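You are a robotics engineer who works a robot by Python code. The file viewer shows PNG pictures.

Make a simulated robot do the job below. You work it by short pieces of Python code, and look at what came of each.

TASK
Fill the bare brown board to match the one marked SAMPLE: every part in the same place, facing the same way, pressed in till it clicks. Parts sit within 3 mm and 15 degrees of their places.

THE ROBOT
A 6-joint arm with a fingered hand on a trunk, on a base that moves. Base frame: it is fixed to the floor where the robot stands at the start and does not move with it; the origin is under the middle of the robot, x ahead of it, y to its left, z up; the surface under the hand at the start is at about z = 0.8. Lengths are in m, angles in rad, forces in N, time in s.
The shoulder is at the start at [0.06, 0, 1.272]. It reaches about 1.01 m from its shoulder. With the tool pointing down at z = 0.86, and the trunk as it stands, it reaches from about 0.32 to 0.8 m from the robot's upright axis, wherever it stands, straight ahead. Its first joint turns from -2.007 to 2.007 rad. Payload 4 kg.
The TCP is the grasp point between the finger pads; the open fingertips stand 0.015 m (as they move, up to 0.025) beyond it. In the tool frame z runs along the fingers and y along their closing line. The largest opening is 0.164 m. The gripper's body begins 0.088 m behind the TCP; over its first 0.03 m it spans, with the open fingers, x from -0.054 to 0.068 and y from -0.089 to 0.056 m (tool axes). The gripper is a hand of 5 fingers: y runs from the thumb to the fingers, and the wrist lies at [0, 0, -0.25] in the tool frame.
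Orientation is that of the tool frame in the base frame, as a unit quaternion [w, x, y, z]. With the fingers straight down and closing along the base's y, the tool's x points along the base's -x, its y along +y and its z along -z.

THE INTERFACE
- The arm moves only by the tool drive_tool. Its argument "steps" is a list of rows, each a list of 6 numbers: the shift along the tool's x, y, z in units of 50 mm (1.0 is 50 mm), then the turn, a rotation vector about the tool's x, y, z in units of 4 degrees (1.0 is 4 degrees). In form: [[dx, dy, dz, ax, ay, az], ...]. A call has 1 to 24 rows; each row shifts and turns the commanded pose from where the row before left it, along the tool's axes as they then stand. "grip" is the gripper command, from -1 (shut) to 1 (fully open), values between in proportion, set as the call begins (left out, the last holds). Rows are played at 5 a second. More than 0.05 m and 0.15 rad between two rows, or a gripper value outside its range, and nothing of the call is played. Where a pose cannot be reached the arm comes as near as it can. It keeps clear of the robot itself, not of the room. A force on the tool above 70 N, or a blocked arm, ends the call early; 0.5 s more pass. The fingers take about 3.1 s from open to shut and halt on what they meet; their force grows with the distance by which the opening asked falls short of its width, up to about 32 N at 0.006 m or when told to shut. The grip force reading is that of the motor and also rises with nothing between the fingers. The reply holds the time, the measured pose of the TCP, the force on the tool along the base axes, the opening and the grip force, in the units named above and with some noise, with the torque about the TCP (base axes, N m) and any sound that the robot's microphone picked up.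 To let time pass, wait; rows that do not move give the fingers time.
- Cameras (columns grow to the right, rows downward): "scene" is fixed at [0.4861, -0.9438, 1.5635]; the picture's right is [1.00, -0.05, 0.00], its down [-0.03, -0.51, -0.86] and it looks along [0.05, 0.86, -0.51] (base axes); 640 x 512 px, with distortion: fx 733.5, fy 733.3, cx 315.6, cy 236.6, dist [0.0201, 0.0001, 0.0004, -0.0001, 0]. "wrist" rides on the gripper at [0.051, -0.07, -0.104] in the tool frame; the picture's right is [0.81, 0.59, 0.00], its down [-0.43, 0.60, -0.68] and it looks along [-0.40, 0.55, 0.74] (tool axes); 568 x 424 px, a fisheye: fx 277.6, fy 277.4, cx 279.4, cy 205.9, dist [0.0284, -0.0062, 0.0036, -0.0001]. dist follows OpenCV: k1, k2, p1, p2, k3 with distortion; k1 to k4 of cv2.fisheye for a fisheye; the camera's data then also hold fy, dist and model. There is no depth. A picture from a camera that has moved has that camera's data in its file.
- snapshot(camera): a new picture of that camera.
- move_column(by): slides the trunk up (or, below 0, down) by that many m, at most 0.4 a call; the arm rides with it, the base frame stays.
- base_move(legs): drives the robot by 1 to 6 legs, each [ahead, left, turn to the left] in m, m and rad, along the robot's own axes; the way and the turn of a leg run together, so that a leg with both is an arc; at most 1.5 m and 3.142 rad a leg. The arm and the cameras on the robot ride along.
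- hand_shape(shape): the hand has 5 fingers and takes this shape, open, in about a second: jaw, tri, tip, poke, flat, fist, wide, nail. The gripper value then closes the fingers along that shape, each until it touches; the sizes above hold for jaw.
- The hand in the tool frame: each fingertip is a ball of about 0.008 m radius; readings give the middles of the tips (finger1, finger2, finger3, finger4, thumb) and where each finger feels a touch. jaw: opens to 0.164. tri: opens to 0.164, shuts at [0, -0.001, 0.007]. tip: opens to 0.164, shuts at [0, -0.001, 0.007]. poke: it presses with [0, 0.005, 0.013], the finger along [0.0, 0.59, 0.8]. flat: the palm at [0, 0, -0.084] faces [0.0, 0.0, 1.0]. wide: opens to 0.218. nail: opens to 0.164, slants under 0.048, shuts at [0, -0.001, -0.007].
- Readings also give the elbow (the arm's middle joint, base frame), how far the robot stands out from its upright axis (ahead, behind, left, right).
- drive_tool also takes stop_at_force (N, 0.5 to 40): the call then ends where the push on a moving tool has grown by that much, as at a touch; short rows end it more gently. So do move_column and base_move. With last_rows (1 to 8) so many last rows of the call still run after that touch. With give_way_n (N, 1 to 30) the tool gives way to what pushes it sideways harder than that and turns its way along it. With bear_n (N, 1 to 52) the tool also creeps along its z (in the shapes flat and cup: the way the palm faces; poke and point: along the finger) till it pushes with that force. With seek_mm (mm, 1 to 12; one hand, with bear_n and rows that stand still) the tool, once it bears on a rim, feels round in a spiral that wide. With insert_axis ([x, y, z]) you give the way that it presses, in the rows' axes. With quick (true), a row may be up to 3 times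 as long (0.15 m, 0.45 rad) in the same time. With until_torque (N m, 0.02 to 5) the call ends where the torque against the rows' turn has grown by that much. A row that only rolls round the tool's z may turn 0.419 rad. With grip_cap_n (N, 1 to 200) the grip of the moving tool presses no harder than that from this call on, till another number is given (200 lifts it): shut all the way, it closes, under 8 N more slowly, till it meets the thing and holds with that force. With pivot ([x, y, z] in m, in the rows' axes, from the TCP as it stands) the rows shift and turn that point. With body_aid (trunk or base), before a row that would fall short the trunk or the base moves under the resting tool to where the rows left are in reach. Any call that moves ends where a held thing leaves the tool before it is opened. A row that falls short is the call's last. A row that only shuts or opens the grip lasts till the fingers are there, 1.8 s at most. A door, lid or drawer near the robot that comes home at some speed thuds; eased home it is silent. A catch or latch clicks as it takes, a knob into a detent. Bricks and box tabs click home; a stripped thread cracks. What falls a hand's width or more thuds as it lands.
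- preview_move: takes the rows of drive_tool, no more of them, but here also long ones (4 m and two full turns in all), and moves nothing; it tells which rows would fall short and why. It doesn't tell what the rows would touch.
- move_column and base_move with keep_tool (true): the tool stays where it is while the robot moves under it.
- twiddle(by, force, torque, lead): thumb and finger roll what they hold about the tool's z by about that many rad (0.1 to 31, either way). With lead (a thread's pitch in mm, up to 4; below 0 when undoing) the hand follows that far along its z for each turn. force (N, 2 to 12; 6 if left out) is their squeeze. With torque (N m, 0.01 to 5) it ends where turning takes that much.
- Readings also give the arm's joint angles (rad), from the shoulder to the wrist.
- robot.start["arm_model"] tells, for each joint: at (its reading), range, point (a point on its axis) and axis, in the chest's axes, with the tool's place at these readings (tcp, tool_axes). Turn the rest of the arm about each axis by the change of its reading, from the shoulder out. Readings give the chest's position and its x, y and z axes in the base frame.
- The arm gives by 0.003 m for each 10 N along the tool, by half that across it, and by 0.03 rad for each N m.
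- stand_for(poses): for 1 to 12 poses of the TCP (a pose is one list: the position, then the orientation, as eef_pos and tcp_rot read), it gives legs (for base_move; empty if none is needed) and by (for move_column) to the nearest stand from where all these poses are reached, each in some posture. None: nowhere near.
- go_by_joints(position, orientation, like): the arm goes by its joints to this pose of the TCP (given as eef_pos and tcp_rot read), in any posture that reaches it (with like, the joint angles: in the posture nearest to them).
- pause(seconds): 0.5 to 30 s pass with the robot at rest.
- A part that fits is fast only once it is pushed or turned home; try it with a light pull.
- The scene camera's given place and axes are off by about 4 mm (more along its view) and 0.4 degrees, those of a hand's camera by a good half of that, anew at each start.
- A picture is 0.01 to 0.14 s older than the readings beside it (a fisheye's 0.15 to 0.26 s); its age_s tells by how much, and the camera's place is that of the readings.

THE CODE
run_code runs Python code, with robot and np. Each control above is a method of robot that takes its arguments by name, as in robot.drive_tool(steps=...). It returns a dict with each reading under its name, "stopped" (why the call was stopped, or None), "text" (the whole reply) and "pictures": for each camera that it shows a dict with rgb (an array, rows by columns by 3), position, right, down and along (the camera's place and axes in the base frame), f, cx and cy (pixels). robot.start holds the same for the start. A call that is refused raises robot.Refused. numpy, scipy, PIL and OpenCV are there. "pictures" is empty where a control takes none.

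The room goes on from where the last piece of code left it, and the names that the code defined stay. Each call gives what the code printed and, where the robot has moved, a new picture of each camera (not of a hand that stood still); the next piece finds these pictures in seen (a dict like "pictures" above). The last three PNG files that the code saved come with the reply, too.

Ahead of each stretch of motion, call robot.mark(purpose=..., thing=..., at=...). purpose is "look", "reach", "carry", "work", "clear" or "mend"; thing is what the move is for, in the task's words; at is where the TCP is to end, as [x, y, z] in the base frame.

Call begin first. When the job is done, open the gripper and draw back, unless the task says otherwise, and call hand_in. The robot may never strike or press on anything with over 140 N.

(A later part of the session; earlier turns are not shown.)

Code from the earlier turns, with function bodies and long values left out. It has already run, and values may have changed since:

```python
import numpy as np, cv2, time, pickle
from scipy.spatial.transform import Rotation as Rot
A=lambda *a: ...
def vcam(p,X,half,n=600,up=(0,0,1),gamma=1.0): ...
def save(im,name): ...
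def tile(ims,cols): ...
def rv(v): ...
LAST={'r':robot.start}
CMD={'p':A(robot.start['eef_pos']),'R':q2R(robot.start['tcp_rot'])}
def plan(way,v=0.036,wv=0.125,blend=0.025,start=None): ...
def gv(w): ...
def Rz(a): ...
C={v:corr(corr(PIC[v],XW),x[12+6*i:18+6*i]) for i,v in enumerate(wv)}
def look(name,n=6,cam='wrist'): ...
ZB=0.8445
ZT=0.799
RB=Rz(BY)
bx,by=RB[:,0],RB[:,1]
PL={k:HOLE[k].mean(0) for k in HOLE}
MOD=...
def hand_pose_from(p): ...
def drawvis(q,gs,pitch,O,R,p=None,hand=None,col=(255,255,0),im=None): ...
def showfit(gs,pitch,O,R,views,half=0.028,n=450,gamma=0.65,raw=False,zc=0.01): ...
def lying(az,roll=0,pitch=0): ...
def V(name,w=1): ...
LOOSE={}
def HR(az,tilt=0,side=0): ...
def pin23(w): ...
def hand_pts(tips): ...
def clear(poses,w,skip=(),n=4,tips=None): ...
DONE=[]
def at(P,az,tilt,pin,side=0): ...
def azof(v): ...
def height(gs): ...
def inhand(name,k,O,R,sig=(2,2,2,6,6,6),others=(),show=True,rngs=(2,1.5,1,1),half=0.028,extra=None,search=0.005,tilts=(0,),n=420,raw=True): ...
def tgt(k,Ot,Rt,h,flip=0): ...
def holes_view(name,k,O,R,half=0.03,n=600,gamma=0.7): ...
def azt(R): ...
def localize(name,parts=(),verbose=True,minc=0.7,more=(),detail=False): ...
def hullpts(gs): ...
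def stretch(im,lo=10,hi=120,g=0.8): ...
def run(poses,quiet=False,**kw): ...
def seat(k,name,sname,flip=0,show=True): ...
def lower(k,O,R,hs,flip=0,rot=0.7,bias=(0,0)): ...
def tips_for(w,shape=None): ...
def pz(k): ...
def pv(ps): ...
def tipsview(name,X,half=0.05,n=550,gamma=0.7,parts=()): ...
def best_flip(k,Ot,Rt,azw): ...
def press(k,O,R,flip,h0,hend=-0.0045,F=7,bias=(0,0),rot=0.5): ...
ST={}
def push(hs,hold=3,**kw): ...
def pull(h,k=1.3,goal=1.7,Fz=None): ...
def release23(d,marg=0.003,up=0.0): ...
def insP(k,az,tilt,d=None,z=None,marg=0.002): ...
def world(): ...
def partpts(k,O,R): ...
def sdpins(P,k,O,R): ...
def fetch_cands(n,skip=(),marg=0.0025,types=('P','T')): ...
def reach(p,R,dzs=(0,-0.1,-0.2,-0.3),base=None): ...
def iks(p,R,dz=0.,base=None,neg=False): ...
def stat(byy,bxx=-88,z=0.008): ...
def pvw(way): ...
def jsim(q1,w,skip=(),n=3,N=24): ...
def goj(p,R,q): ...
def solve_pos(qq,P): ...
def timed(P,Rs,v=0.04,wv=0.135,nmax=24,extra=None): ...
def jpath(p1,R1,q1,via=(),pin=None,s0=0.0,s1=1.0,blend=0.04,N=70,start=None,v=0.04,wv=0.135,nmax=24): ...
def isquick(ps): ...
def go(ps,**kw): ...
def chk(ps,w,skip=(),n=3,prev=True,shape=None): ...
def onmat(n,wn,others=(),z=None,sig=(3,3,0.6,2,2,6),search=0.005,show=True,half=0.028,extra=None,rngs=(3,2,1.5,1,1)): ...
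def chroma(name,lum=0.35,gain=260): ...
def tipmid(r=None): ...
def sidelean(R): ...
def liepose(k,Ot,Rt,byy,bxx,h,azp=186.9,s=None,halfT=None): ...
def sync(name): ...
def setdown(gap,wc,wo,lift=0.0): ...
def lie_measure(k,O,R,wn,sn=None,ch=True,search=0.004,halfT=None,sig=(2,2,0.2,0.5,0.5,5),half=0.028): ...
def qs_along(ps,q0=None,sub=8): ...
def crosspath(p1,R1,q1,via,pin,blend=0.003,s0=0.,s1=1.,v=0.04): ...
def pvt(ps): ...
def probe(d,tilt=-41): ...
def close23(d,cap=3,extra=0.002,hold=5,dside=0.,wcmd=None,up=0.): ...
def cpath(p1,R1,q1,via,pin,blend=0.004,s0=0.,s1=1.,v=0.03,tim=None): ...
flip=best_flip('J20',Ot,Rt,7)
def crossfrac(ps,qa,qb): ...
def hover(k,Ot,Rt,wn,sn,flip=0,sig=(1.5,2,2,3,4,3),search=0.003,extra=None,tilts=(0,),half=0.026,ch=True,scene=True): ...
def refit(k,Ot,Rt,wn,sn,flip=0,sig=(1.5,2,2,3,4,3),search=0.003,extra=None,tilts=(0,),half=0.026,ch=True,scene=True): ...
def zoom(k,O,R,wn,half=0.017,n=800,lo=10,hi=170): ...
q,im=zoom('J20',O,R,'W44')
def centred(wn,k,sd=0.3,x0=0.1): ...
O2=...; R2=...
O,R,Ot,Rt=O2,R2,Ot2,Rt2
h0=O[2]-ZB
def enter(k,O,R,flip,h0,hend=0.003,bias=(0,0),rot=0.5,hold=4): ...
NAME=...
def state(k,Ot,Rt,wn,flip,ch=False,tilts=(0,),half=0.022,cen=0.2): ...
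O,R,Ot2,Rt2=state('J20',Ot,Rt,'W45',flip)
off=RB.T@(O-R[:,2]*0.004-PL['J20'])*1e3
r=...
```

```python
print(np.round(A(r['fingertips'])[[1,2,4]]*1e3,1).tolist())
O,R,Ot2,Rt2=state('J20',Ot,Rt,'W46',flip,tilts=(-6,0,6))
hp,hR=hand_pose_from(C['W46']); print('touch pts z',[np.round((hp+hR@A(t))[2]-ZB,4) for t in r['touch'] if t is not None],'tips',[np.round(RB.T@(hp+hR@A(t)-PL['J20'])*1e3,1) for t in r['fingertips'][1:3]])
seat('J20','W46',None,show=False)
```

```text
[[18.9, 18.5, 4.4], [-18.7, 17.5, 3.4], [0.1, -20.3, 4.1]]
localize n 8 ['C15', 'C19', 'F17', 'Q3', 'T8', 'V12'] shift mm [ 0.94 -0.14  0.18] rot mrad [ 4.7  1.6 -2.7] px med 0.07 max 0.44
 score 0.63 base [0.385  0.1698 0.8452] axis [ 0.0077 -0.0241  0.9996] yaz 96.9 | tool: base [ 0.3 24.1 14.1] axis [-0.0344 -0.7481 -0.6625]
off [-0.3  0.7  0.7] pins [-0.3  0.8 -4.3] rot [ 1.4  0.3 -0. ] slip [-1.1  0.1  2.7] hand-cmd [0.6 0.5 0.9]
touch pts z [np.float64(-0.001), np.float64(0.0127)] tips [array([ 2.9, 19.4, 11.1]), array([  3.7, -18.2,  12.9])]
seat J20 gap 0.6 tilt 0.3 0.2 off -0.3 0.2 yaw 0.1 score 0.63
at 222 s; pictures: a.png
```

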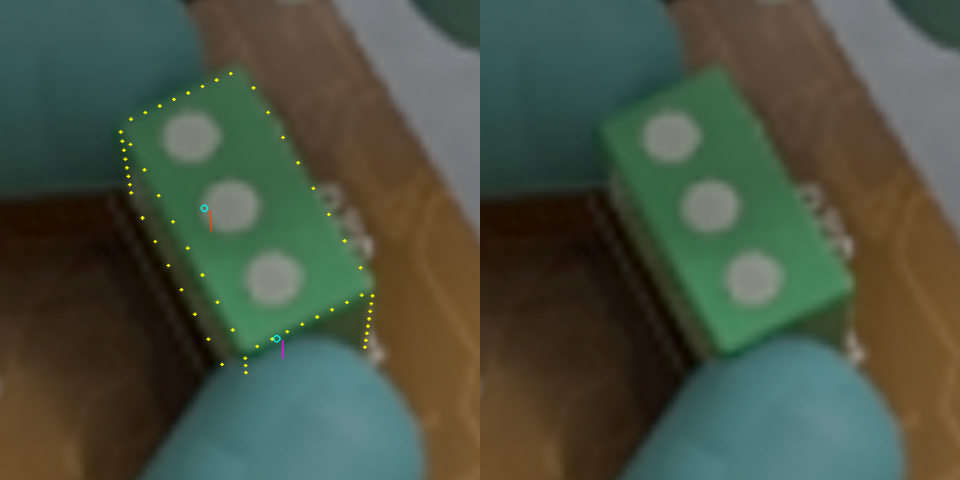

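```python
def repitch(dt,dz=0.,n=4,hold=3):
    pin=tipmid(); P=CMD['p']+CMD['R']@pin; ps=[]
    for s in np.arange(1,n+1)/n:
        Rr=CMD['R']@rv([np.radians(dt*s),0,0]); ps.append((P+A(0,0,dz*s)-Rr@pin,Rr))
    p0,R0_=ST['zero']; h=(CMD['p']-p0)[2]+dz; ST['zero']=(ps[-1][0]-A(0,0,h),ps[-1][1])
    r=run(ps+[ps[-1]]*hold); print(np.round(A(r['fingertips'])[[1,2,4]]*1e3,1).tolist()); return r
r=repitch(-10,-0.0005)
```

```text
t 225.8 p [0.3767 0.1662 0.8695] err [ 0.2 -1.8  0.1] F [0.7, 0.4, 1.1] w 0.0423 gf 7.8  {'mean force': [0.38, -0.55, 1.01], 'touch': {2: [13.3, 21.3, 4.9], 3: [-11.8, 17.7, 5.7]}, 'heard': 'snap'}
[[18.8, 20.0, 5.6], [-18.8, 17.7, 4.2], [0.1, -20.3, 4.1]]
at 226 s; pictures: scene, wrist
```

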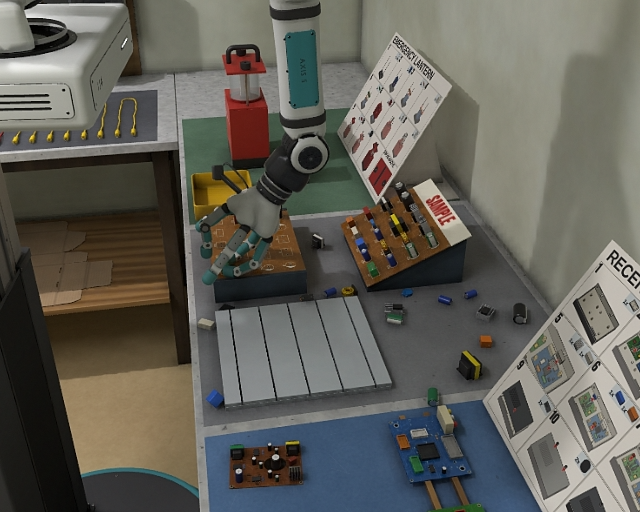

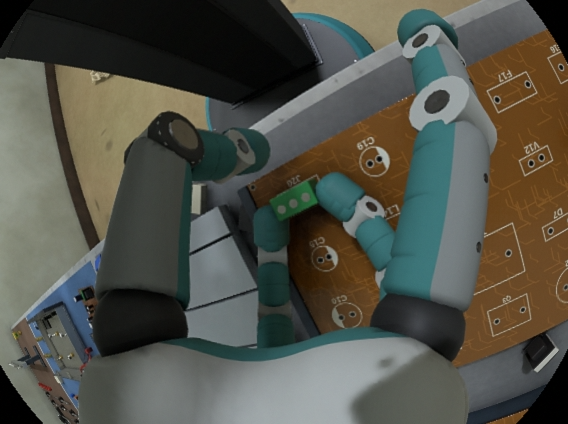

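```python
look('W47',10); localize('W47',[('J20',PL['J20'],RB)]); x=seat('J20','W47',None,show=False)
if abs(x[1:3]).max()<4 and x[0]<1.6:
    ok=pull(-3.5,k=1.4,Fz=1.0)
    look('W47',10); localize('W47',[('J20',PL['J20'],RB)]); x=seat('J20','W47',None)
```

```text
localize n 12 ['C10', 'C15', 'C19', 'D7', 'F17', 'Q3', 'T8', 'V12', 'm'] shift mm [ 0.13 -1.1  -0.52] rot mrad [ 1.   0.7 -2.1] px med 0.11 max 0.99
seat J20 gap 0.2 tilt 0.5 1.5 off -0.2 -0.0 yaw 1.3 score 0.64
t 233.6 p [0.3758 0.1657 0.8722] err [-0.7 -2.3  0.9] F [0.0, -0.5, -0.9] w 0.0424 gf 7.6  {'mean force': [-0.06, -0.27, -0.49], 'touch': {2: [11.9, 21.0, 5.2], 3: [-12.1, 18.6, 5.6]}}
t 234.7 p [0.3756 0.1662 0.8723] err [-0.9 -1.8  0.1] F [-0.3, -1.2, 0.2] w 0.0424 gf 7.2  {'mean force': [0.08, -1.81, -0.31], 'touch': {2: [11.3, 21.4, 4.6], 3: [-12.4, 18.5, 5.1]}}
t 235.8 p [0.3756 0.1664 0.8733] err [-0.9 -1.6  0.1] F [0.7, -0.7, -1.8] w 0.0424 gf 7.2  {'mean force': [-0.06, -1.93, -1.54], 'touch': {2: [12.5, 21.9, 5.4], 3: [-13.3, 20.3, 4.9]}}
  holds at 1.5 N
localize n 11 ['C10', 'C15', 'C19', 'D7', 'F17', 'Q3', 'T8', 'V12'] shift mm [ 0.85  0.75 -0.47] rot mrad [ 1.3 -0.4 -2.7] px med 0.09 max 0.42
seat J20 gap 0.4 tilt 1.0 0.3 off -0.1 0.1 yaw -0.1 score 0.62
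at 239 s; pictures: scene, wrist, a.png
```

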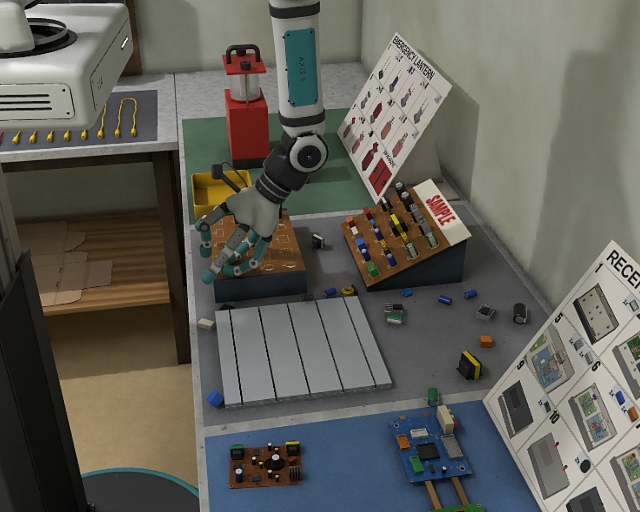

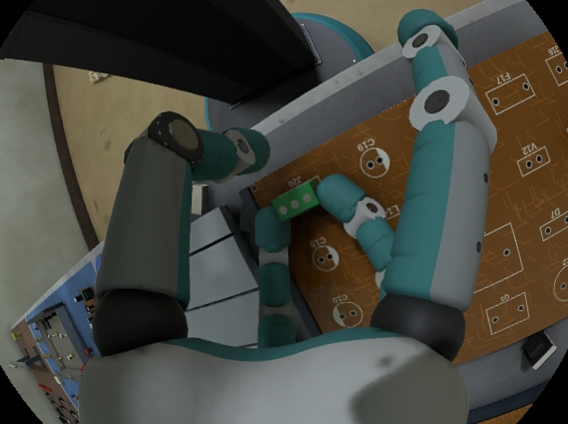

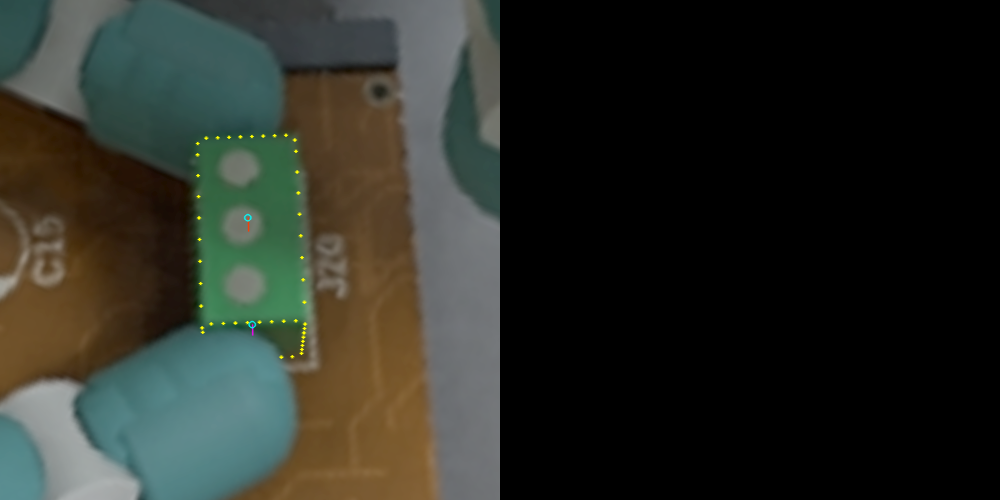

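```python
def wreal(d): return 2*((d/2+0.0066)/0.5878-0.008)
def letgo(k,d,marg=0.0035,up=0.04,w2=None):
    wo=wreal(d+2*marg); Rc=CMD['R']; p0=CMD['p']+A(0,0,min(ST.get('Fz',0),0)/1.4e3); ST['Fz']=0
    d1=-Rc[:,1]*(pin23(wo)[1]-tipmid()[1]); ps=[(p0+d1*s+A(0,0,h),Rc) for s,h in ((0.2,0),(0.55,0),(0.9,0.0005),(1,0.002),(1,0.008),(1,0.008+(up-0.008)*0.55),(1,up))]
    robot.mark(purpose='clear',thing=NAME[k],at=list(ps[-1][0])); r=run(ps,grip=gv(wo))
    if k not in DONE: DONE.append(k)
    return r
r=letgo('J20',0.0244)
look('W48',8); localize('W48'); sync('W48'); seat('J20','W48',None,show=False)
o=LOOSE['J16']; az=azof(o['R'][:,2])+180; wo=wreal(0.0169+0.009); pin=pin23(wo); P=o['O']+o['R'][:,2]*0.008; P[2]=ZT+0.0095
for tilt in (15,20,25,30):
    p,R=at(P,az,tilt,pin); print(tilt,clear([(p,R),(p+A(0,0,0.02),R)],wo,skip=['J16','table'],n=3),np.round(iks(p,R)[0],2))
p,R=at(P+A(0,-0.004,0.035),az,22,pin); q1,m=iks(p,R); P0=CMD['p']+CMD['R']@pin
ps=jpath(p,R,q1,via=[P0+A(0.02,-0.02,0.02),(0.65,0.03,0.92),(0.80,-0.02,0.88)],pin=pin,s1=0.92)
chk(ps+[at(P,az,22,pin)],wo,skip=['J16','table'])
```

```text
t 240.9 p [0.3685 0.1646 0.9184] err [-0.5 -2.5  0.2] F [0.0, 0.7, 0.1] w 0.0604 gf 0.1  {}
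localize n 13 ['C10', 'C15', 'C19', 'C2', 'D7', 'J16', 'Q3', 'V12', 'm'] shift mm [-0.12  1.17 -2.33] rot mrad [ 0.2  0.5 -1.3] px med 0.08 max 0.65
seat J20 gap 2.3 tilt -1.2 0.0 off -0.3 0.2 yaw 2.3 score 0.67
15 [(7.0, 'wall', 'f1.0', 0), (7.1, 'hs2', 'th.0', 0), (15.7, 'T8', 'f3.2', 0)] [0.09 1.69 0.   0.68 0.37 0.8  1.32]
20 [(7.7, 'wall', 'f1.0', 0), (10.9, 'T8', 'f3.2', 0), (11.9, 'hs2', 'th.0', 0)] [0.12 1.71 0.   0.66 0.48 0.84 1.21]
25 [(6.2, 'T8', 'f3.2', 0), (8.4, 'wall', 'f1.0', 0), (16.8, 'hs2', 'th.0', 0)] [0.15 1.74 0.   0.61 0.57 0.9  1.13]
30 [(1.6, 'T8', 'f3.2', 0), (9.3, 'wall', 'f1.0', 0), (21.8, 'hs2', 'th.0', 0)] [0.19 1.8  0.   0.53 0.65 0.97 1.07]
18 rows, max 40 mm 0.13 rad clear [(8.0, 'wall', 'f1.0', 17), (9.0, 'T8', 'f3.2', 17), (13.8, 'hs2', 'th.0', 17)]
  preview: every row is in reach
at 241 s; pictures: scene, wrist
```

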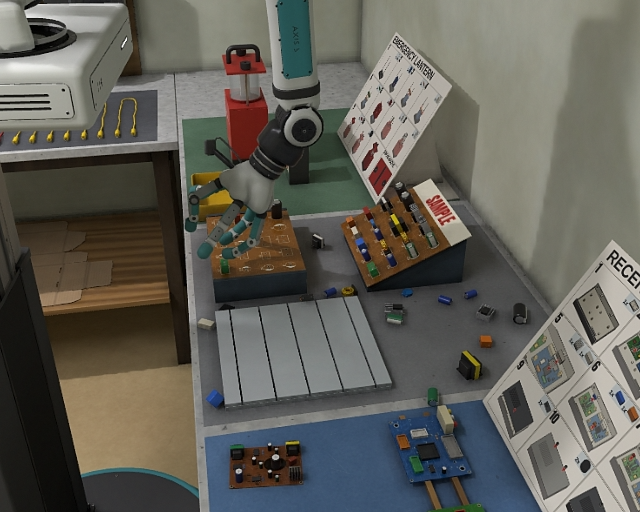

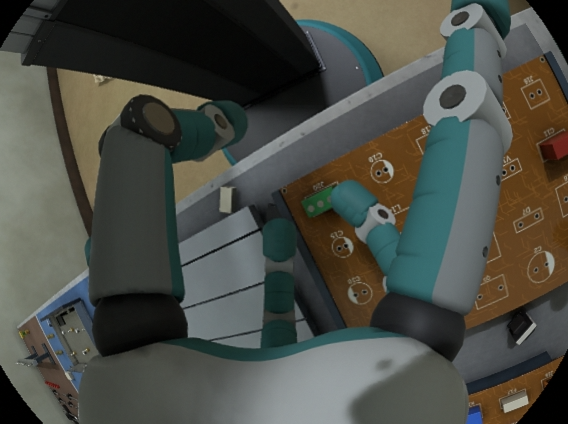

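```python
look('S34',10,'scene'); chroma('S34'); x=seat('J20',None,'S34c',show=False); x=seat('J20',None,'S34',show=False)
ims=[holes_view('S34','J20',PL['J20'],RB,half=0.025,n=400)]
if x[0]<1.5:
    robot.mark(purpose='reach',thing=NAME['J16'],at=list(p))
    r=go(ps,grip=gv(wo))
    look('W49',10); look('S35',8,'scene')
    ims+=onmat('J16',chroma('W49'),[],sig=(3,3,0.5,1,1,6),show=False)
save(tile(ims,3),'a.png')
```

```text
seat J20 gap 0.0 tilt -2.2 -0.5 off -0.0 0.0 yaw -0.9 score 0.79
seat J20 gap 0.1 tilt -1.8 0.3 off -0.2 0.0 yaw -1.5 score 0.75
t 244.7 p [0.8163 0.0035 0.8608] err [-0.6  0.2  0.7] F [0.0, -0.2, 0.7] w 0.0483 gf 0.1  {}
  q [0.143, 1.573, 0.0, 0.841, 0.548, 0.826, 1.129]
J16 centre [ 0.8143 -0.0125  0.8049] moved [-0.4  2.7 -0.1] az 86.6 pitch -0.6 roll -0.1 score 0.73
at 245 s; pictures: scene, wrist, a.png
```

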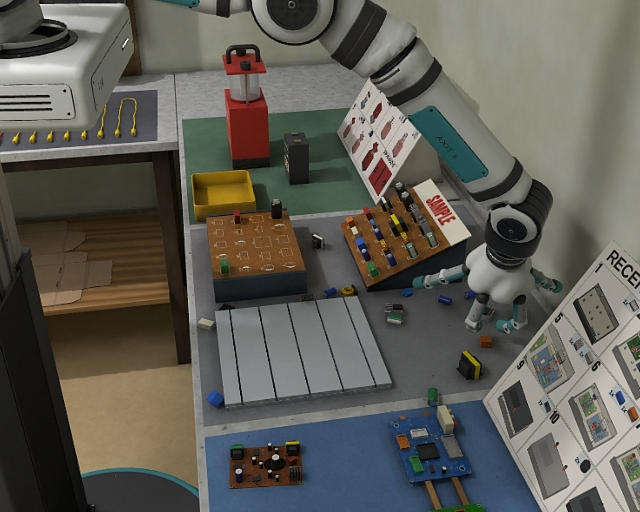

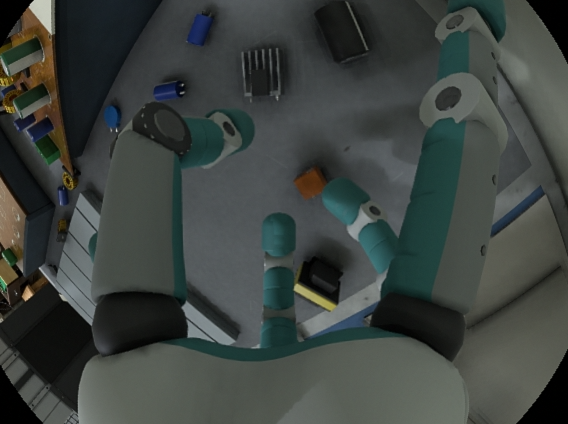

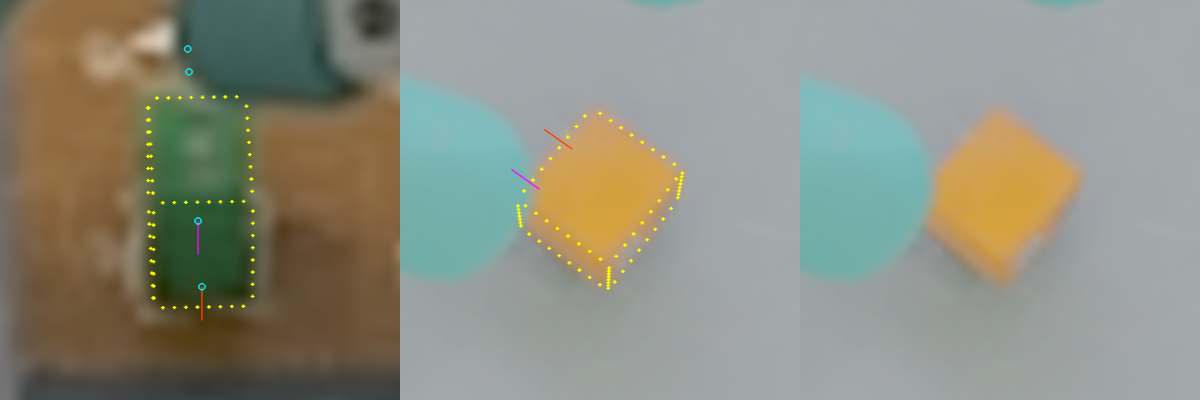

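```python
def fetch23(n,wn,az,tilt,d,s,z=0.0095,cap=3.5,skip=()):
    o=LOOSE[n]; P=o['O']+o['R'][:,2]*s; P[2]=ZT+z; sync(wn); R=HR(az,tilt); pT=P-R@tipmid()
    ps=plan([(pT+A(0,0,0.013),R),(pT,R)],v=0.018,blend=0.008); chk(ps,LAST['r']['width'],skip=['table']+list(skip),prev=False)
    robot.mark(purpose='reach',thing=NAME[o.get('for',o['k'])],at=list(pT))
    r=run(ps+[ps[-1]])
    if r['stopped'] or r['wrist_force'][2]>3: print('!!! touch'); return None
    return close23(d,cap)
o=LOOSE['J16']; r=fetch23('J16','W49',azof(o['R'][:,2])+180,22,0.0169,0.008)
look('W50',8)
O,R,Ot,Rt=inhand(chroma('W50'),'J16',o['O'],o['R'],sig=(2,2,1,3,4,4),search=0.004,show=False,extra=centred('W50','J16'))
ims=[tipsview('W50',O,half=0.035,n=400,parts=[('J16',O,R)])]
for n in ('hs2','blk2','blu2'): ims+=onmat(n,'W49',show=False,half=0.03)[:1]
ims+=onmat('T8','W49',show=False,half=0.035,sig=(3,3,1,4,4,6))[:1]
save(tile(ims,5),'a.png')
```

```text
4 rows, max 13 mm 0.02 rad clear [(1.9, 'J16', 'f3.0', 3), (8.6, 'wall', 'f1.0', 3), (10.8, 'T8', 'f3.2', 3)]
t 246.0 p [0.8178 0.0079 0.8269] err [ 1.6 -2.4  1.7] F [-0.3, -0.3, 0.8] w 0.0483 gf 0.1  {}
t 248.7 p [ 0.8171 -0.0005  0.8253] err [ 1.4 -3.   3.3] F [-0.1, 0.4, -0.5] w 0.0273 gf 2.9  {'touch': {2: [8.3, 14.4, 5.7], 3: [-8.0, 15.3, 6.0]}}
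  tips [[15.1, 14.1, 5.6], [-16.5, 16.0, 6.1], [0.5, -17.9, 4.3]]
fit [ 1.97  1.12  1.65  0.81  2.89 -1.93] sd [0.26 0.15 0.65 0.81 0.96 2.68] n [39]
 score 0.67 base [ 0.816  -0.0207  0.8065] axis [0.0437 0.9982 0.0405] yaz -2.6 | tool: base [-0.2 27.   8.4] axis [-0.013  -0.939   0.3434]
hs2 centre [0.8355 0.0648 0.8054] moved [-0.3  2.1 -0.3] az 52.7 pitch 0.6 roll -3.0 score 0.52
blk2 centre [0.8893 0.0528 0.8095] moved [-1.2  2.3  0.1] az -107.7 pitch -3.6 roll 0.4 score 0.46
blu2 centre [0.822  0.1203 0.8048] moved [ 0.1  1.9 -0.1] az -156.2 pitch -3.3 roll -0.5 score 0.54
T8 centre [ 0.7714 -0.0809  0.8161] moved [0.7 3.1 0. ] az -164.1 pitch 88.1 roll -0.2 score 0.62
at 251 s; pictures: scene, wrist, a.png
```

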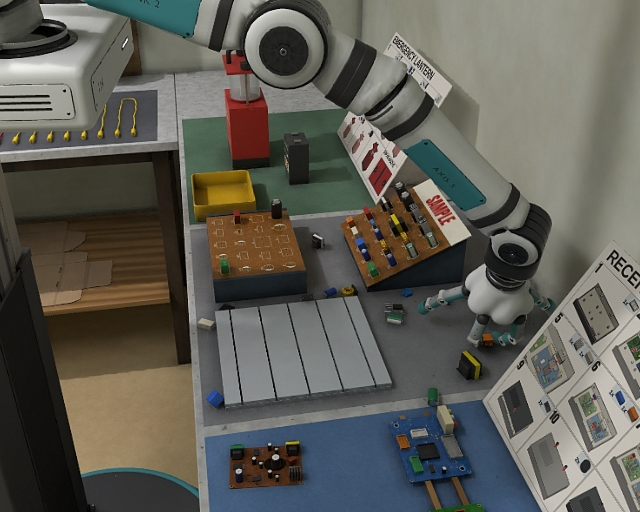

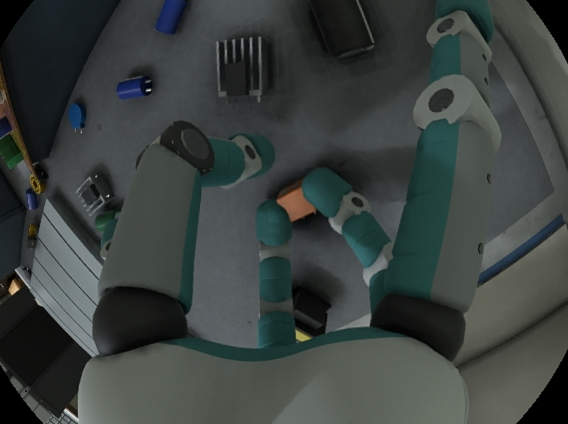

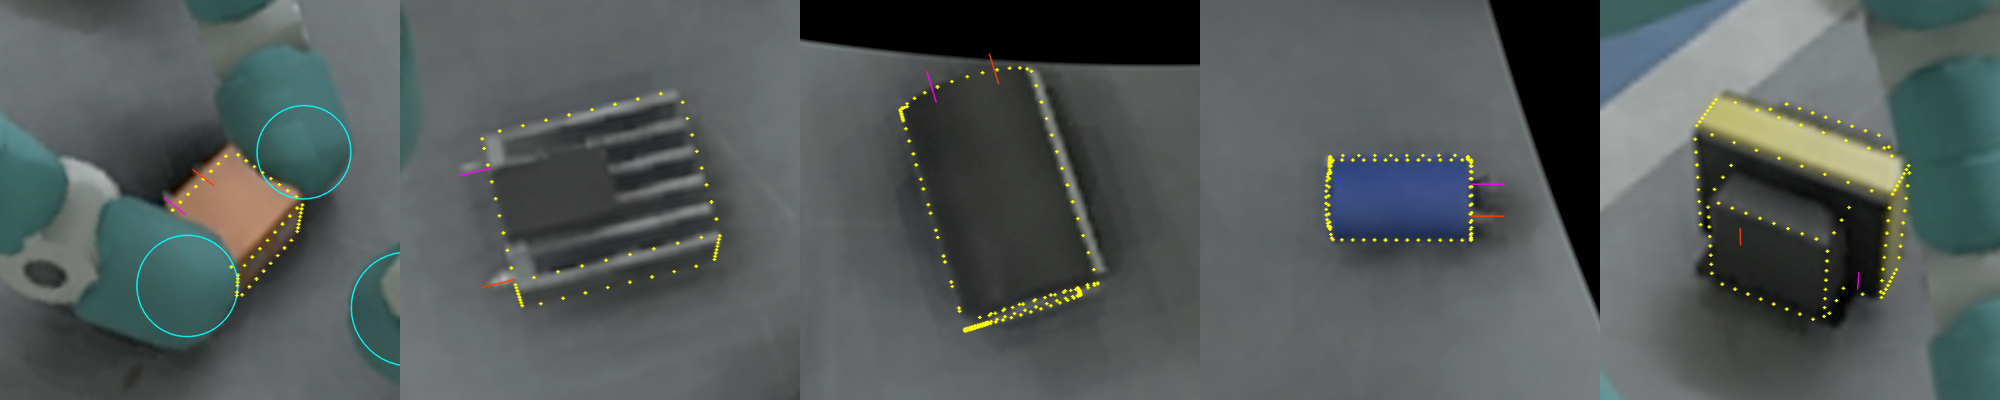

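```python
look('S36',10,'scene'); chroma('S36'); 
for n in ('hs2','blu1'):
    keep=dict(LOOSE[n]); onmat(n,'W50',show=False); LOOSE[n]=keep
O,R,Ot,Rt=inhand('W50c','J16',O,R,sig=(2,2,2,3,4,4),search=0,others=['S36c'],show=False,extra=centred('W50','J16'))
print('tips in part frame',np.round((A(LAST['r']['fingertips'])[[1,2]]-Ot)@Rt*1e3,1))
save(tile([tipsview(n,O,half=0.03,n=600,parts=[('J16',O,R)]) for n in ('W50','S36')],2),'a.png')
```

```text
hs2 centre [0.8348 0.0627 0.8052] moved [-0.7 -2.2 -0.2] az 53.1 pitch 0.2 roll -2.7 score 0.55
blu1 centre [0.7713 0.1042 0.8048] moved [-0.6  0.1 -0. ] az 144.3 pitch -1.1 roll 0.2 score 0.65
fit [ 0.35  0.14  0.75  1.04  0.76 -1.25] sd [0.16 0.1  0.27 0.66 0.94 1.94] n [40, 60]
 score 0.69 base [ 0.8165 -0.0205  0.8072] axis [0.0249 0.9983 0.0528] yaz -1.6 | tool: base [ 0.3 26.6  7.9] axis [-0.0317 -0.9428  0.3316]
tips in part frame [[  5.5  15.5  10.6]
 [  6.1 -16.2  10. ]]
at 256 s; pictures: a.png
```

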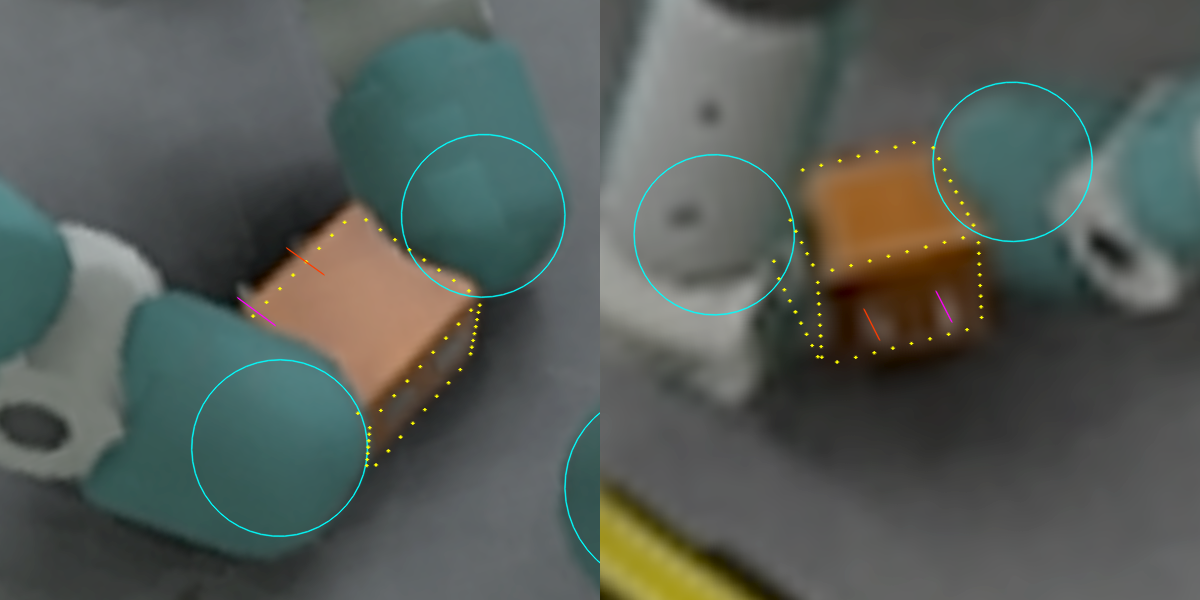

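```python
for n in ('blk2','T8'): LOOSE[n]['O']=LOOSE[n]['O']-A(0,0.0021,0)
for n in ('hs2','blu2'): LOOSE[n]['O']=LOOSE[n]['O']-A(0,0.002,0)
LOOSE.pop('J16'); sync('W50')
p,R,Os,Rs=liepose('J16',Ot,Rt,15,-82,0.008); q1,m=iks(p,R); print(azt(R),sidelean(R),q1,m)
pin=tipmid(); P0=CMD['p']+CMD['R']@pin; P1=p+R@pin
ps=jpath(p,R,q1,via=[P0+A(-0.003,0.003,0.05),(0.6,0.04,0.89),(0.42,0.17,0.90),P1+A(0.003,-0.01,0.035)],pin=pin,s0=0.08,s1=0.9,blend=0.03,v=0.036)
chk(ps,0.03)
robot.mark(purpose='carry',thing=NAME['J16'],at=list(p))
r=go(ps)
def above(k,Ot,Rt,wn,sn,ch=True,sig=(1,1,1,3,3,3),search=0.002,tilts=(0,),extra=None):
    look(wn,10); look(sn,6,'scene'); hp,hR=hand_pose_from(C[wn]); localize(wn,[(k,hp+hR@Ot,hR@Rt)]); hp,hR=hand_pose_from(C[wn]); print('hand-cmd',np.round((hp-CMD['p'])*1e3,1)); sync(wn)
    f=chroma if ch else (lambda n:n)
    O,R,Ot,Rt=inhand(f(wn),k,hp+hR@Ot,hR@Rt,sig=sig,others=[f(sn)],search=search,tilts=tilts,extra=extra,show=False)
    save(tile(showfit(MOD[k]['g'],MOD[k]['pitch'],O,R,[V(wn),V(sn)],raw=True,zc=0.01,half=0.028,n=420),4),'a.png')
    print('  low point %.1f mm'%(((O+hullpts(MOD[k]['g'])@R.T)[:,2].min()-ZB)*1e3),'tips %.1f'%(((hp+hR@tipmid())[2]-ZB)*1e3),'tips in part',np.round((tipmid()-Ot)@Rt*1e3,1)); return O,R,Ot,Rt
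O,R,Ot,Rt=above('J16',Ot,Rt,'W51','S37')
```

```text
(5.08114373239246, 19.278311877479865) -2.9695312149768247 [-0.8021  1.1668  0.      1.9275  0.5019  0.3799  0.2248] 0.6381219449260487
20 rows, max 36 mm 0.13 rad clear [(8.4, 'table', 'f2.0', 0), (8.6, 'wall', 'f1.0', 0), (9.0, 'board', 'f2.0', 19)]
  preview: every row is in reach
t 263.0 p [0.3561 0.264  0.8757] err [-1.4 -2.8  0.8] F [-0.4, -0.1, -0.9] w 0.0273 gf 3.3  {'touch': {2: [8.1, 13.4, 5.7], 3: [-9.3, 16.2, 6.5]}}
  q [-0.794, 1.161, 0.0, 1.943, 0.515, 0.368, 0.201]
localize n 7 ['C13', 'C19', 'F17', 'Q3', 'T8', 'V12'] shift mm [-0.2  1.6 -1.4] rot mrad [-4.4 -4.6 -1.3] px med 0.07 max 0.27
hand-cmd [ 0.1 -0.7 -0.4]
fit [-0.42  0.08  0.84  3.32  0.88  0.35] sd [0.18 0.24 0.45 0.7  1.18 2.22] n [45, 24]
 score 0.67 base [0.3798 0.2684 0.8589] axis [-0.9838 -0.1786  0.0118] yaz 100.3 | tool: base [ 1.1 26.2  7.3] axis [-0.0902 -0.9435  0.3186]
  low point 8.2 mm tips 19.6 tips in part [ 5.  -0.7 10.2]
at 269 s; pictures: scene, wrist, a.png
```

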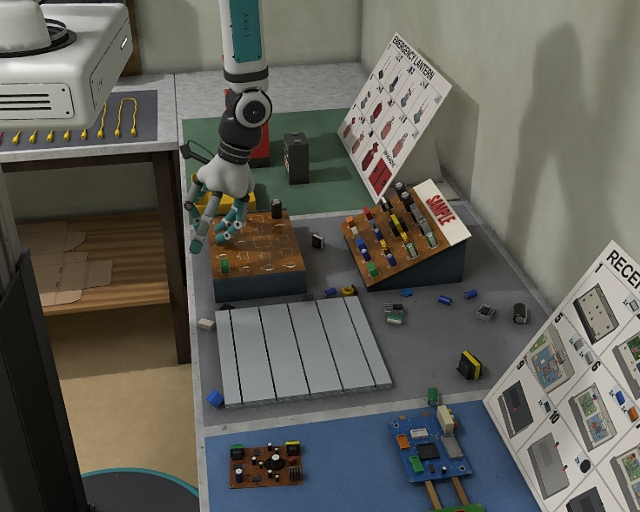

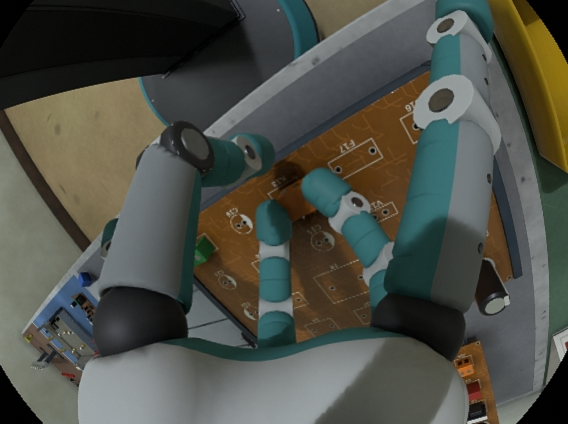

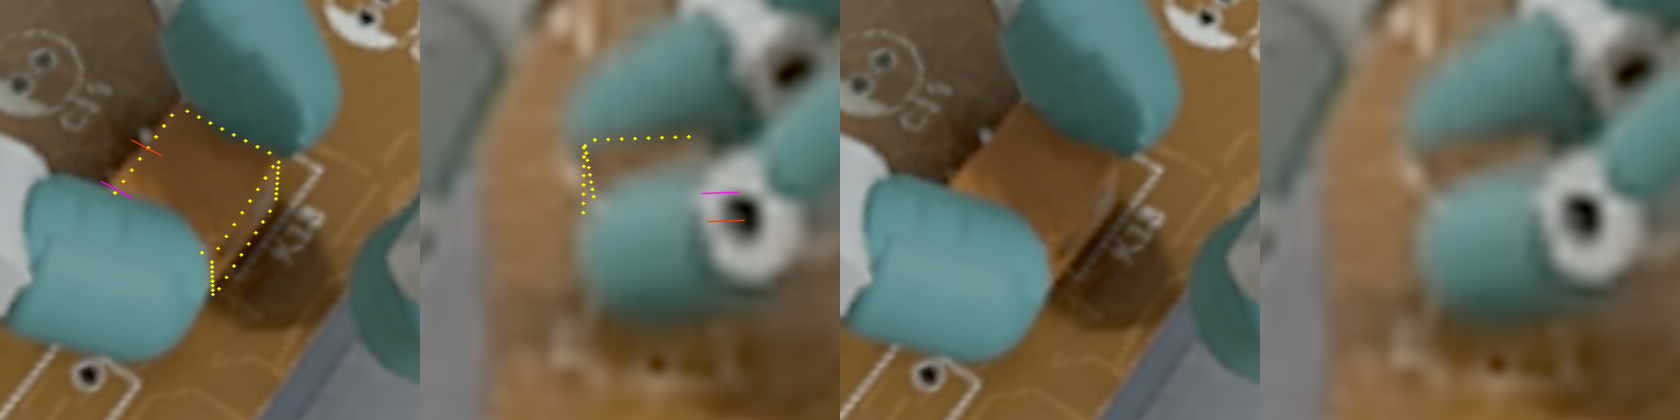

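```python
def setdown(gap,wo,lift=0.0):
    p0=CMD['p'].copy(); Rc=CMD['R']; n=max(2,int(gap/0.004)+1)
    ps=[(p0-A(0,0,(gap-0.0002)*s),Rc) for s in np.sin(np.arange(1,n+1)/n*np.pi/2)]
    r=run(ps+[ps[-1]])
    p0=CMD['p'].copy(); d=-Rc[:,1]*(pin23(wo)[1]-tipmid()[1])+A(0,0,lift)
    r=run([(p0+d*s,Rc) for s in (0.2,0.55,0.9,1)],grip=gv(wo)); print('  tips',np.round(A(r['fingertips'])[[1,2,4]]*1e3,1).tolist()); return r
wo=wreal(0.0169+0.008); print(wo)
robot.mark(purpose='carry',thing=NAME['J16'],at=list(CMD['p']-A(0,0,0.008)))
r=setdown(0.0084,wo,0.0)
Os,Rs=lie_measure('J16',O,lying(188,0 if Rs[2,0]>0 else 180),'W52','S38',ch=False)
```

```text
0.04881796529431778
t 270.7 p [0.3581 0.2648 0.8675] err [ 0.5 -1.3  1.2] F [0.0, 0.0, 0.7] w 0.0273 gf 3.3  {'touch': {2: [7.9, 12.8, 6.3], 3: [-9.1, 16.0, 5.4]}}
t 271.9 p [0.3476 0.2649 0.8707] err [ 0.6 -0.5  0.8] F [1.0, 0.3, 0.3] w 0.0487 gf 0.1  {}
  tips [[18.7, 27.2, 7.5], [-18.5, 27.2, 7.2], [0.2, -31.8, 6.9]]
localize n 7 ['C13', 'C19', 'F17', 'J16', 'T8'] shift mm [ 1.44  0.58 -0.97] rot mrad [-2.2 -2.4 -1.6] px med 0.04 max 0.07
hand-cmd [ 1.9  0.2 -0.2]
st centre [0.3745 0.2658 0.8508] moved [ 2.4 -1.6  0.1] az -177.2 pitch -0.1 roll 0.1 score 0.67
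  in board frame [-69.5  12.6   6.3] tips [-79.3  14.7   9.4]
at 272 s; pictures: scene, wrist, a.png
```

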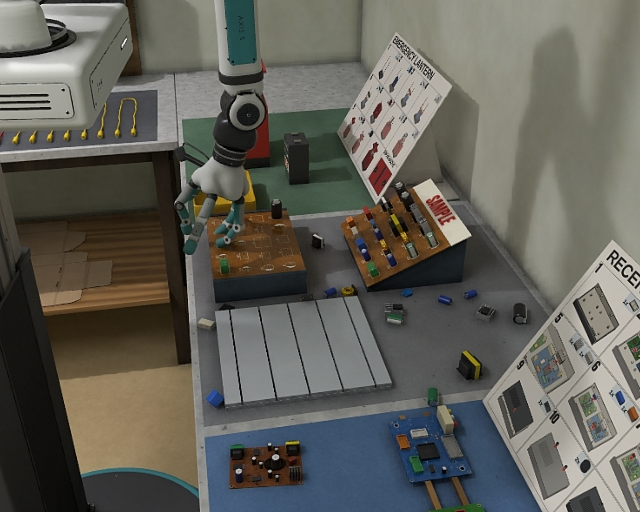

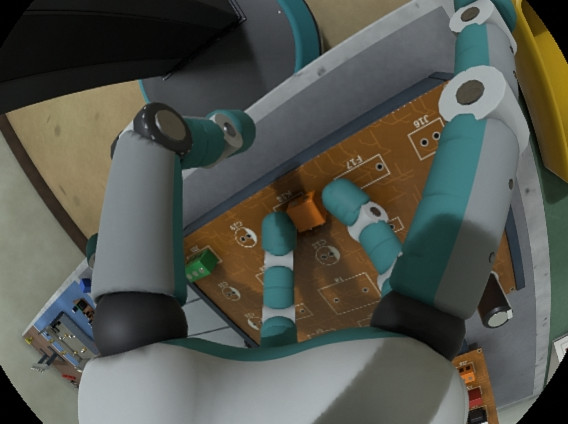

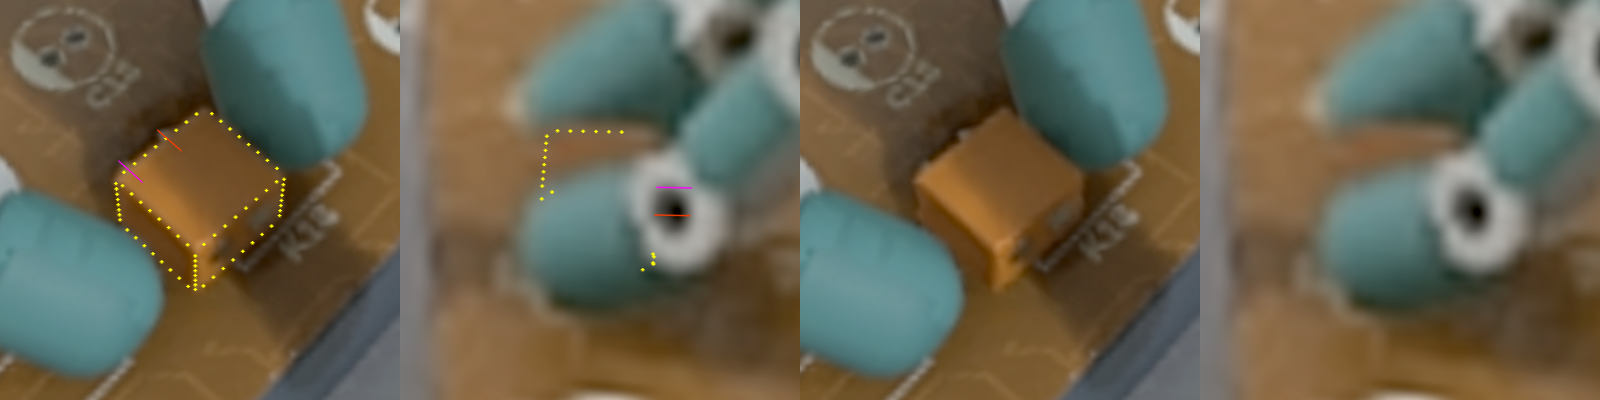

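```python
def leanback(k,Os,Rs,tilt,wo,s,z=0.009,arc=0.009,go_=True):
    pin=pin23(wo); azs=azof(Rs[:,2])+180; Pp=Os+Rs[:,2]*s; Pp[2]=ZB+z
    pb,Rb=at(Pp,azs,tilt,pin); qb,mb=iks(pb,Rb,neg=True); print('  q',np.round(qb,2),round(mb,2))
    ps=cpath(pb,Rb,qb,[(0.25,Pp+A(0,0,arc*0.8)),(0.6,Pp+A(0,0,arc))],pin)
    LOOSE['st']=dict(k=k,O=Os,R=Rs); chk(ps,wo,n=3,prev=False); print('  rest',clear(ps[-3:],wo,skip=['st'],n=3)); LOOSE.pop('st')
    Pt,rr,nm=hand_pts(tips_for(wo)); i=[j for j in range(len(rr)) if nm[j][:2] in ('th','f1','f4','bo')]; W=world()
    cl=min(min((W[kk](p+Pt[i]@R.T)-rr[i]).min() for kk in ('board','table')) for p,R in ps); print('  thumb etc. clear %.1f'%(cl*1e3))
    t=pvt(ps); print('  ',t)
    if go_ and cl>0.0015 and t.startswith('every'):
        robot.mark(purpose='reach',thing=NAME[k],at=list(pb)); r=go(ps+[ps[-1]],grip=gv(wo)); return Pp
Pp=leanback('J16',Os,Rs,-51,wreal(0.0169+0.0055),0.011)
if Pp is not None:
    look('W53',8); O,R,Ot,Rt=inhand('W53','J16',Os,Rs,sig=(1.5,1.5,1.5,1,1,3),search=0.002,show=False)
    print('tips in part',np.round((A(LAST['r']['fingertips'])[[1,2]]-Ot)@Rt*1e3,1))
    save(tipsview('W53',Pp,half=0.035,n=600,parts=[('J16',O,R)]),'a.png')
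```

```text
q [-1.59  1.51  0.    1.98  1.27 -0.95  0.44] 0.37
  crossing in row 3 at 0.65 step 0.13
13 rows, max 5 mm 0.11 rad clear [(0.2, 'st', 'f3.0', 0), (1.0, 'board', 'f2.0', 12), (3.5, 'table', 'th.0', 12)]
  rest [(1.0, 'board', 'f2.0', 2), (3.5, 'table', 'th.0', 2), (39.8, 'bin', 'f1.0', 0)]
  thumb etc. clear 3.5
   every row is in reach
t 275.6 p [0.348  0.2625 0.8391] err [-2.4 -2.1  0.2] F [0.5, -0.7, -0.4] w 0.0457 gf 0.1  {}
  q [-1.599, 1.515, 0.0, 1.981, 1.274, -0.948, 0.447]
fit [-0.59  0.09  0.06 -0.49 -0.54 -0.63] sd [1.05 0.34 0.15 0.83 0.91 0.97] n [50]
 score 0.55 base [0.3816 0.2659 0.8514] axis [-0.9991 -0.04   -0.0103] yaz 92.3 | tool: base [ 0.2 30.8 18.2] axis [ 0.0095 -0.6381 -0.7699]
tips in part [[  3.3  17.   12.9]
 [  3.3 -18.   11.7]]
at 276 s; pictures: scene, wrist, a.png
```

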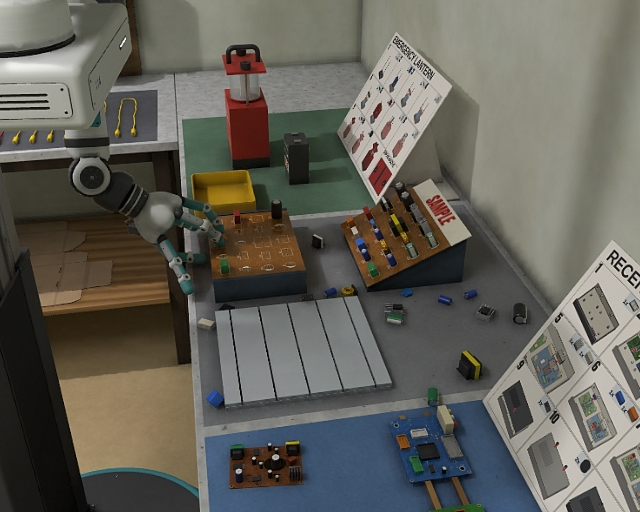

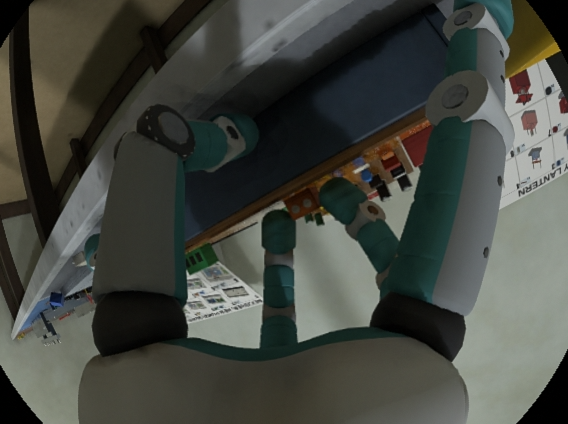

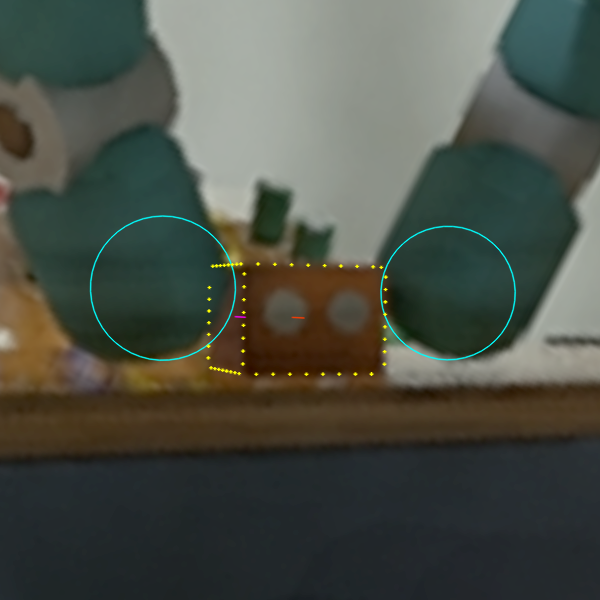

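```python
def close23(d,cap=3,extra=0.002,hold=5,dside=0.,wcmd=None,add=(0,0,0)):
    yc=(d/2+0.0068)/0.5878*0.809; wcr=2*(yc/0.809-0.008); y0=tipmid()[1]; Rc=CMD['R']; p0=CMD['p'].copy()
    d1=Rc[:,1]*(y0-yc)+Rc[:,0]*dside+A(add); d2=d1+Rc[:,1]*extra; n=max(2,int(round(np.linalg.norm(d1)/0.0025)))
    r=run([(p0+d1*(i+1)/n,Rc) for i in range(n)]+[(p0+d1+(d2-d1)*min(1,(i+1)/(hold-1)),Rc) for i in range(hold)],grip=gv(wcmd if wcmd is not None else wcr-0.017),grip_cap_n=cap)
    print('  tips',np.round(A(r['fingertips'])[[1,2,4]]*1e3,1).tolist()); return r
robot.mark(purpose='reach',thing=NAME['J16'],at=list(CMD['p']))
r=close23(0.0169,3,add=bx*0.001-A(0,0,0.0004),extra=0.0015)
look('W54',8); O,R,Ot,Rt=inhand('W54','J16',O,R,sig=(1.5,1.5,1.5,3,5,3),search=0.002,show=False,extra=centred('W54','J16'))
print('tips in part',np.round((A(LAST['r']['fingertips'])[[1,2]]-Ot)@Rt*1e3,1))
save(tipsview('W54',Pp,half=0.035,n=600,parts=[('J16',O,R)]),'a.png')
def upright(k,Ot,Rt,azw,h=0.011,via=None,s0=0.05,s1=1.,skip=(),shift=(0,0.0035,0.001)):
    flip=best_flip(k,Ot,Rt,azw); Ot2=Ot-A(shift)
    p,R=tgt(k,Ot2,Rt,h,flip); q1,m=iks(p,R); print('flip',flip,np.round(azt(R),1),'side %.1f'%sidelean(R),np.round(q1,2),round(m,2))
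    pin=tipmid(); P0=CMD['p']+CMD['R']@pin; P1=p+R@pin
    ps=cpath(p,R,q1,via(P0,P1),pin,s0=s0,s1=s1); chk(ps,LAST['r']['width'],n=3,prev=False,skip=skip)
    H=np.r_[hullpts(MOD[k]['g']),[[0,s*MOD[k]['pitch']/2e3,-0.005] for s in (-1,1)]]@Rt.T+Ot; W=world()
    print('  part clear',sorted((round(min(f(pp+H@RR.T).min() for pp,RR in ps[1:])*1e3,1),kk) for kk,f in W.items() if kk[0]=='b')[:3])
    t=pvt(ps); print('  ',t); return ps,flip,Ot2,t.startswith('every')
ps,flip,Ot2,ok=upright('J16',Ot,Rt,7,via=lambda P0,P1:[(0.08,P0+A(0,0,0.008)),(0.35,P0+A(-0.002,0.012,0.018)),(0.75,P1+A(-0.004,-0.012,0.012))])
```

```text
t 277.0 p [0.3516 0.2639 0.8423] err [-1.2 -0.8  1.5] F [-0.7, -0.1, 0.9] w 0.0349 gf 2.9 STOP stopped in row 5: the held thing left the tool; the commanded pose is now the measured one {'touch': {2: [9.2, 19.0, 6.2], 3: [-11.4, 18.1, 8.9]}}
  tips [[15.6, 19.6, 6.2], [-15.2, 20.0, 6.0], [0.4, -22.6, 4.7]]
fit [-0.27 -0.02  0.1  -0.79 -2.05  0.18] sd [0.78 0.26 0.1  1.94 0.91 0.86] n [55]
 score 0.52 base [0.3812 0.2654 0.8518] axis [-0.9986 -0.0257 -0.0459] yaz 91.5 | tool: base [-0.1 27.  17.3] axis [ 0.023  -0.6645 -0.747 ]
tips in part [[  1.7  15.4  13.6]
 [  2.4 -15.4  12.7]]
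flip 0 [ 7.4 41.7] side 1.3 [-0.78  1.36  0.    1.48  0.53  0.98  0.19] 0.44
  crossing in row 10 at 0.24 step 0.12
19 rows, max 11 mm 0.10 rad clear [(1.6, 'board', 'th.0', 0), (3.3, 'bC11', 'f3.1', 18), (10.9, 'table', 'th.1', 0)]
  part clear [(np.float64(2.9), 'board'), (np.float64(24.1), 'bC11'), (np.float64(75.6), 'bJ20')]
   every row is in reach
at 277 s; pictures: scene, wrist, a.png
```

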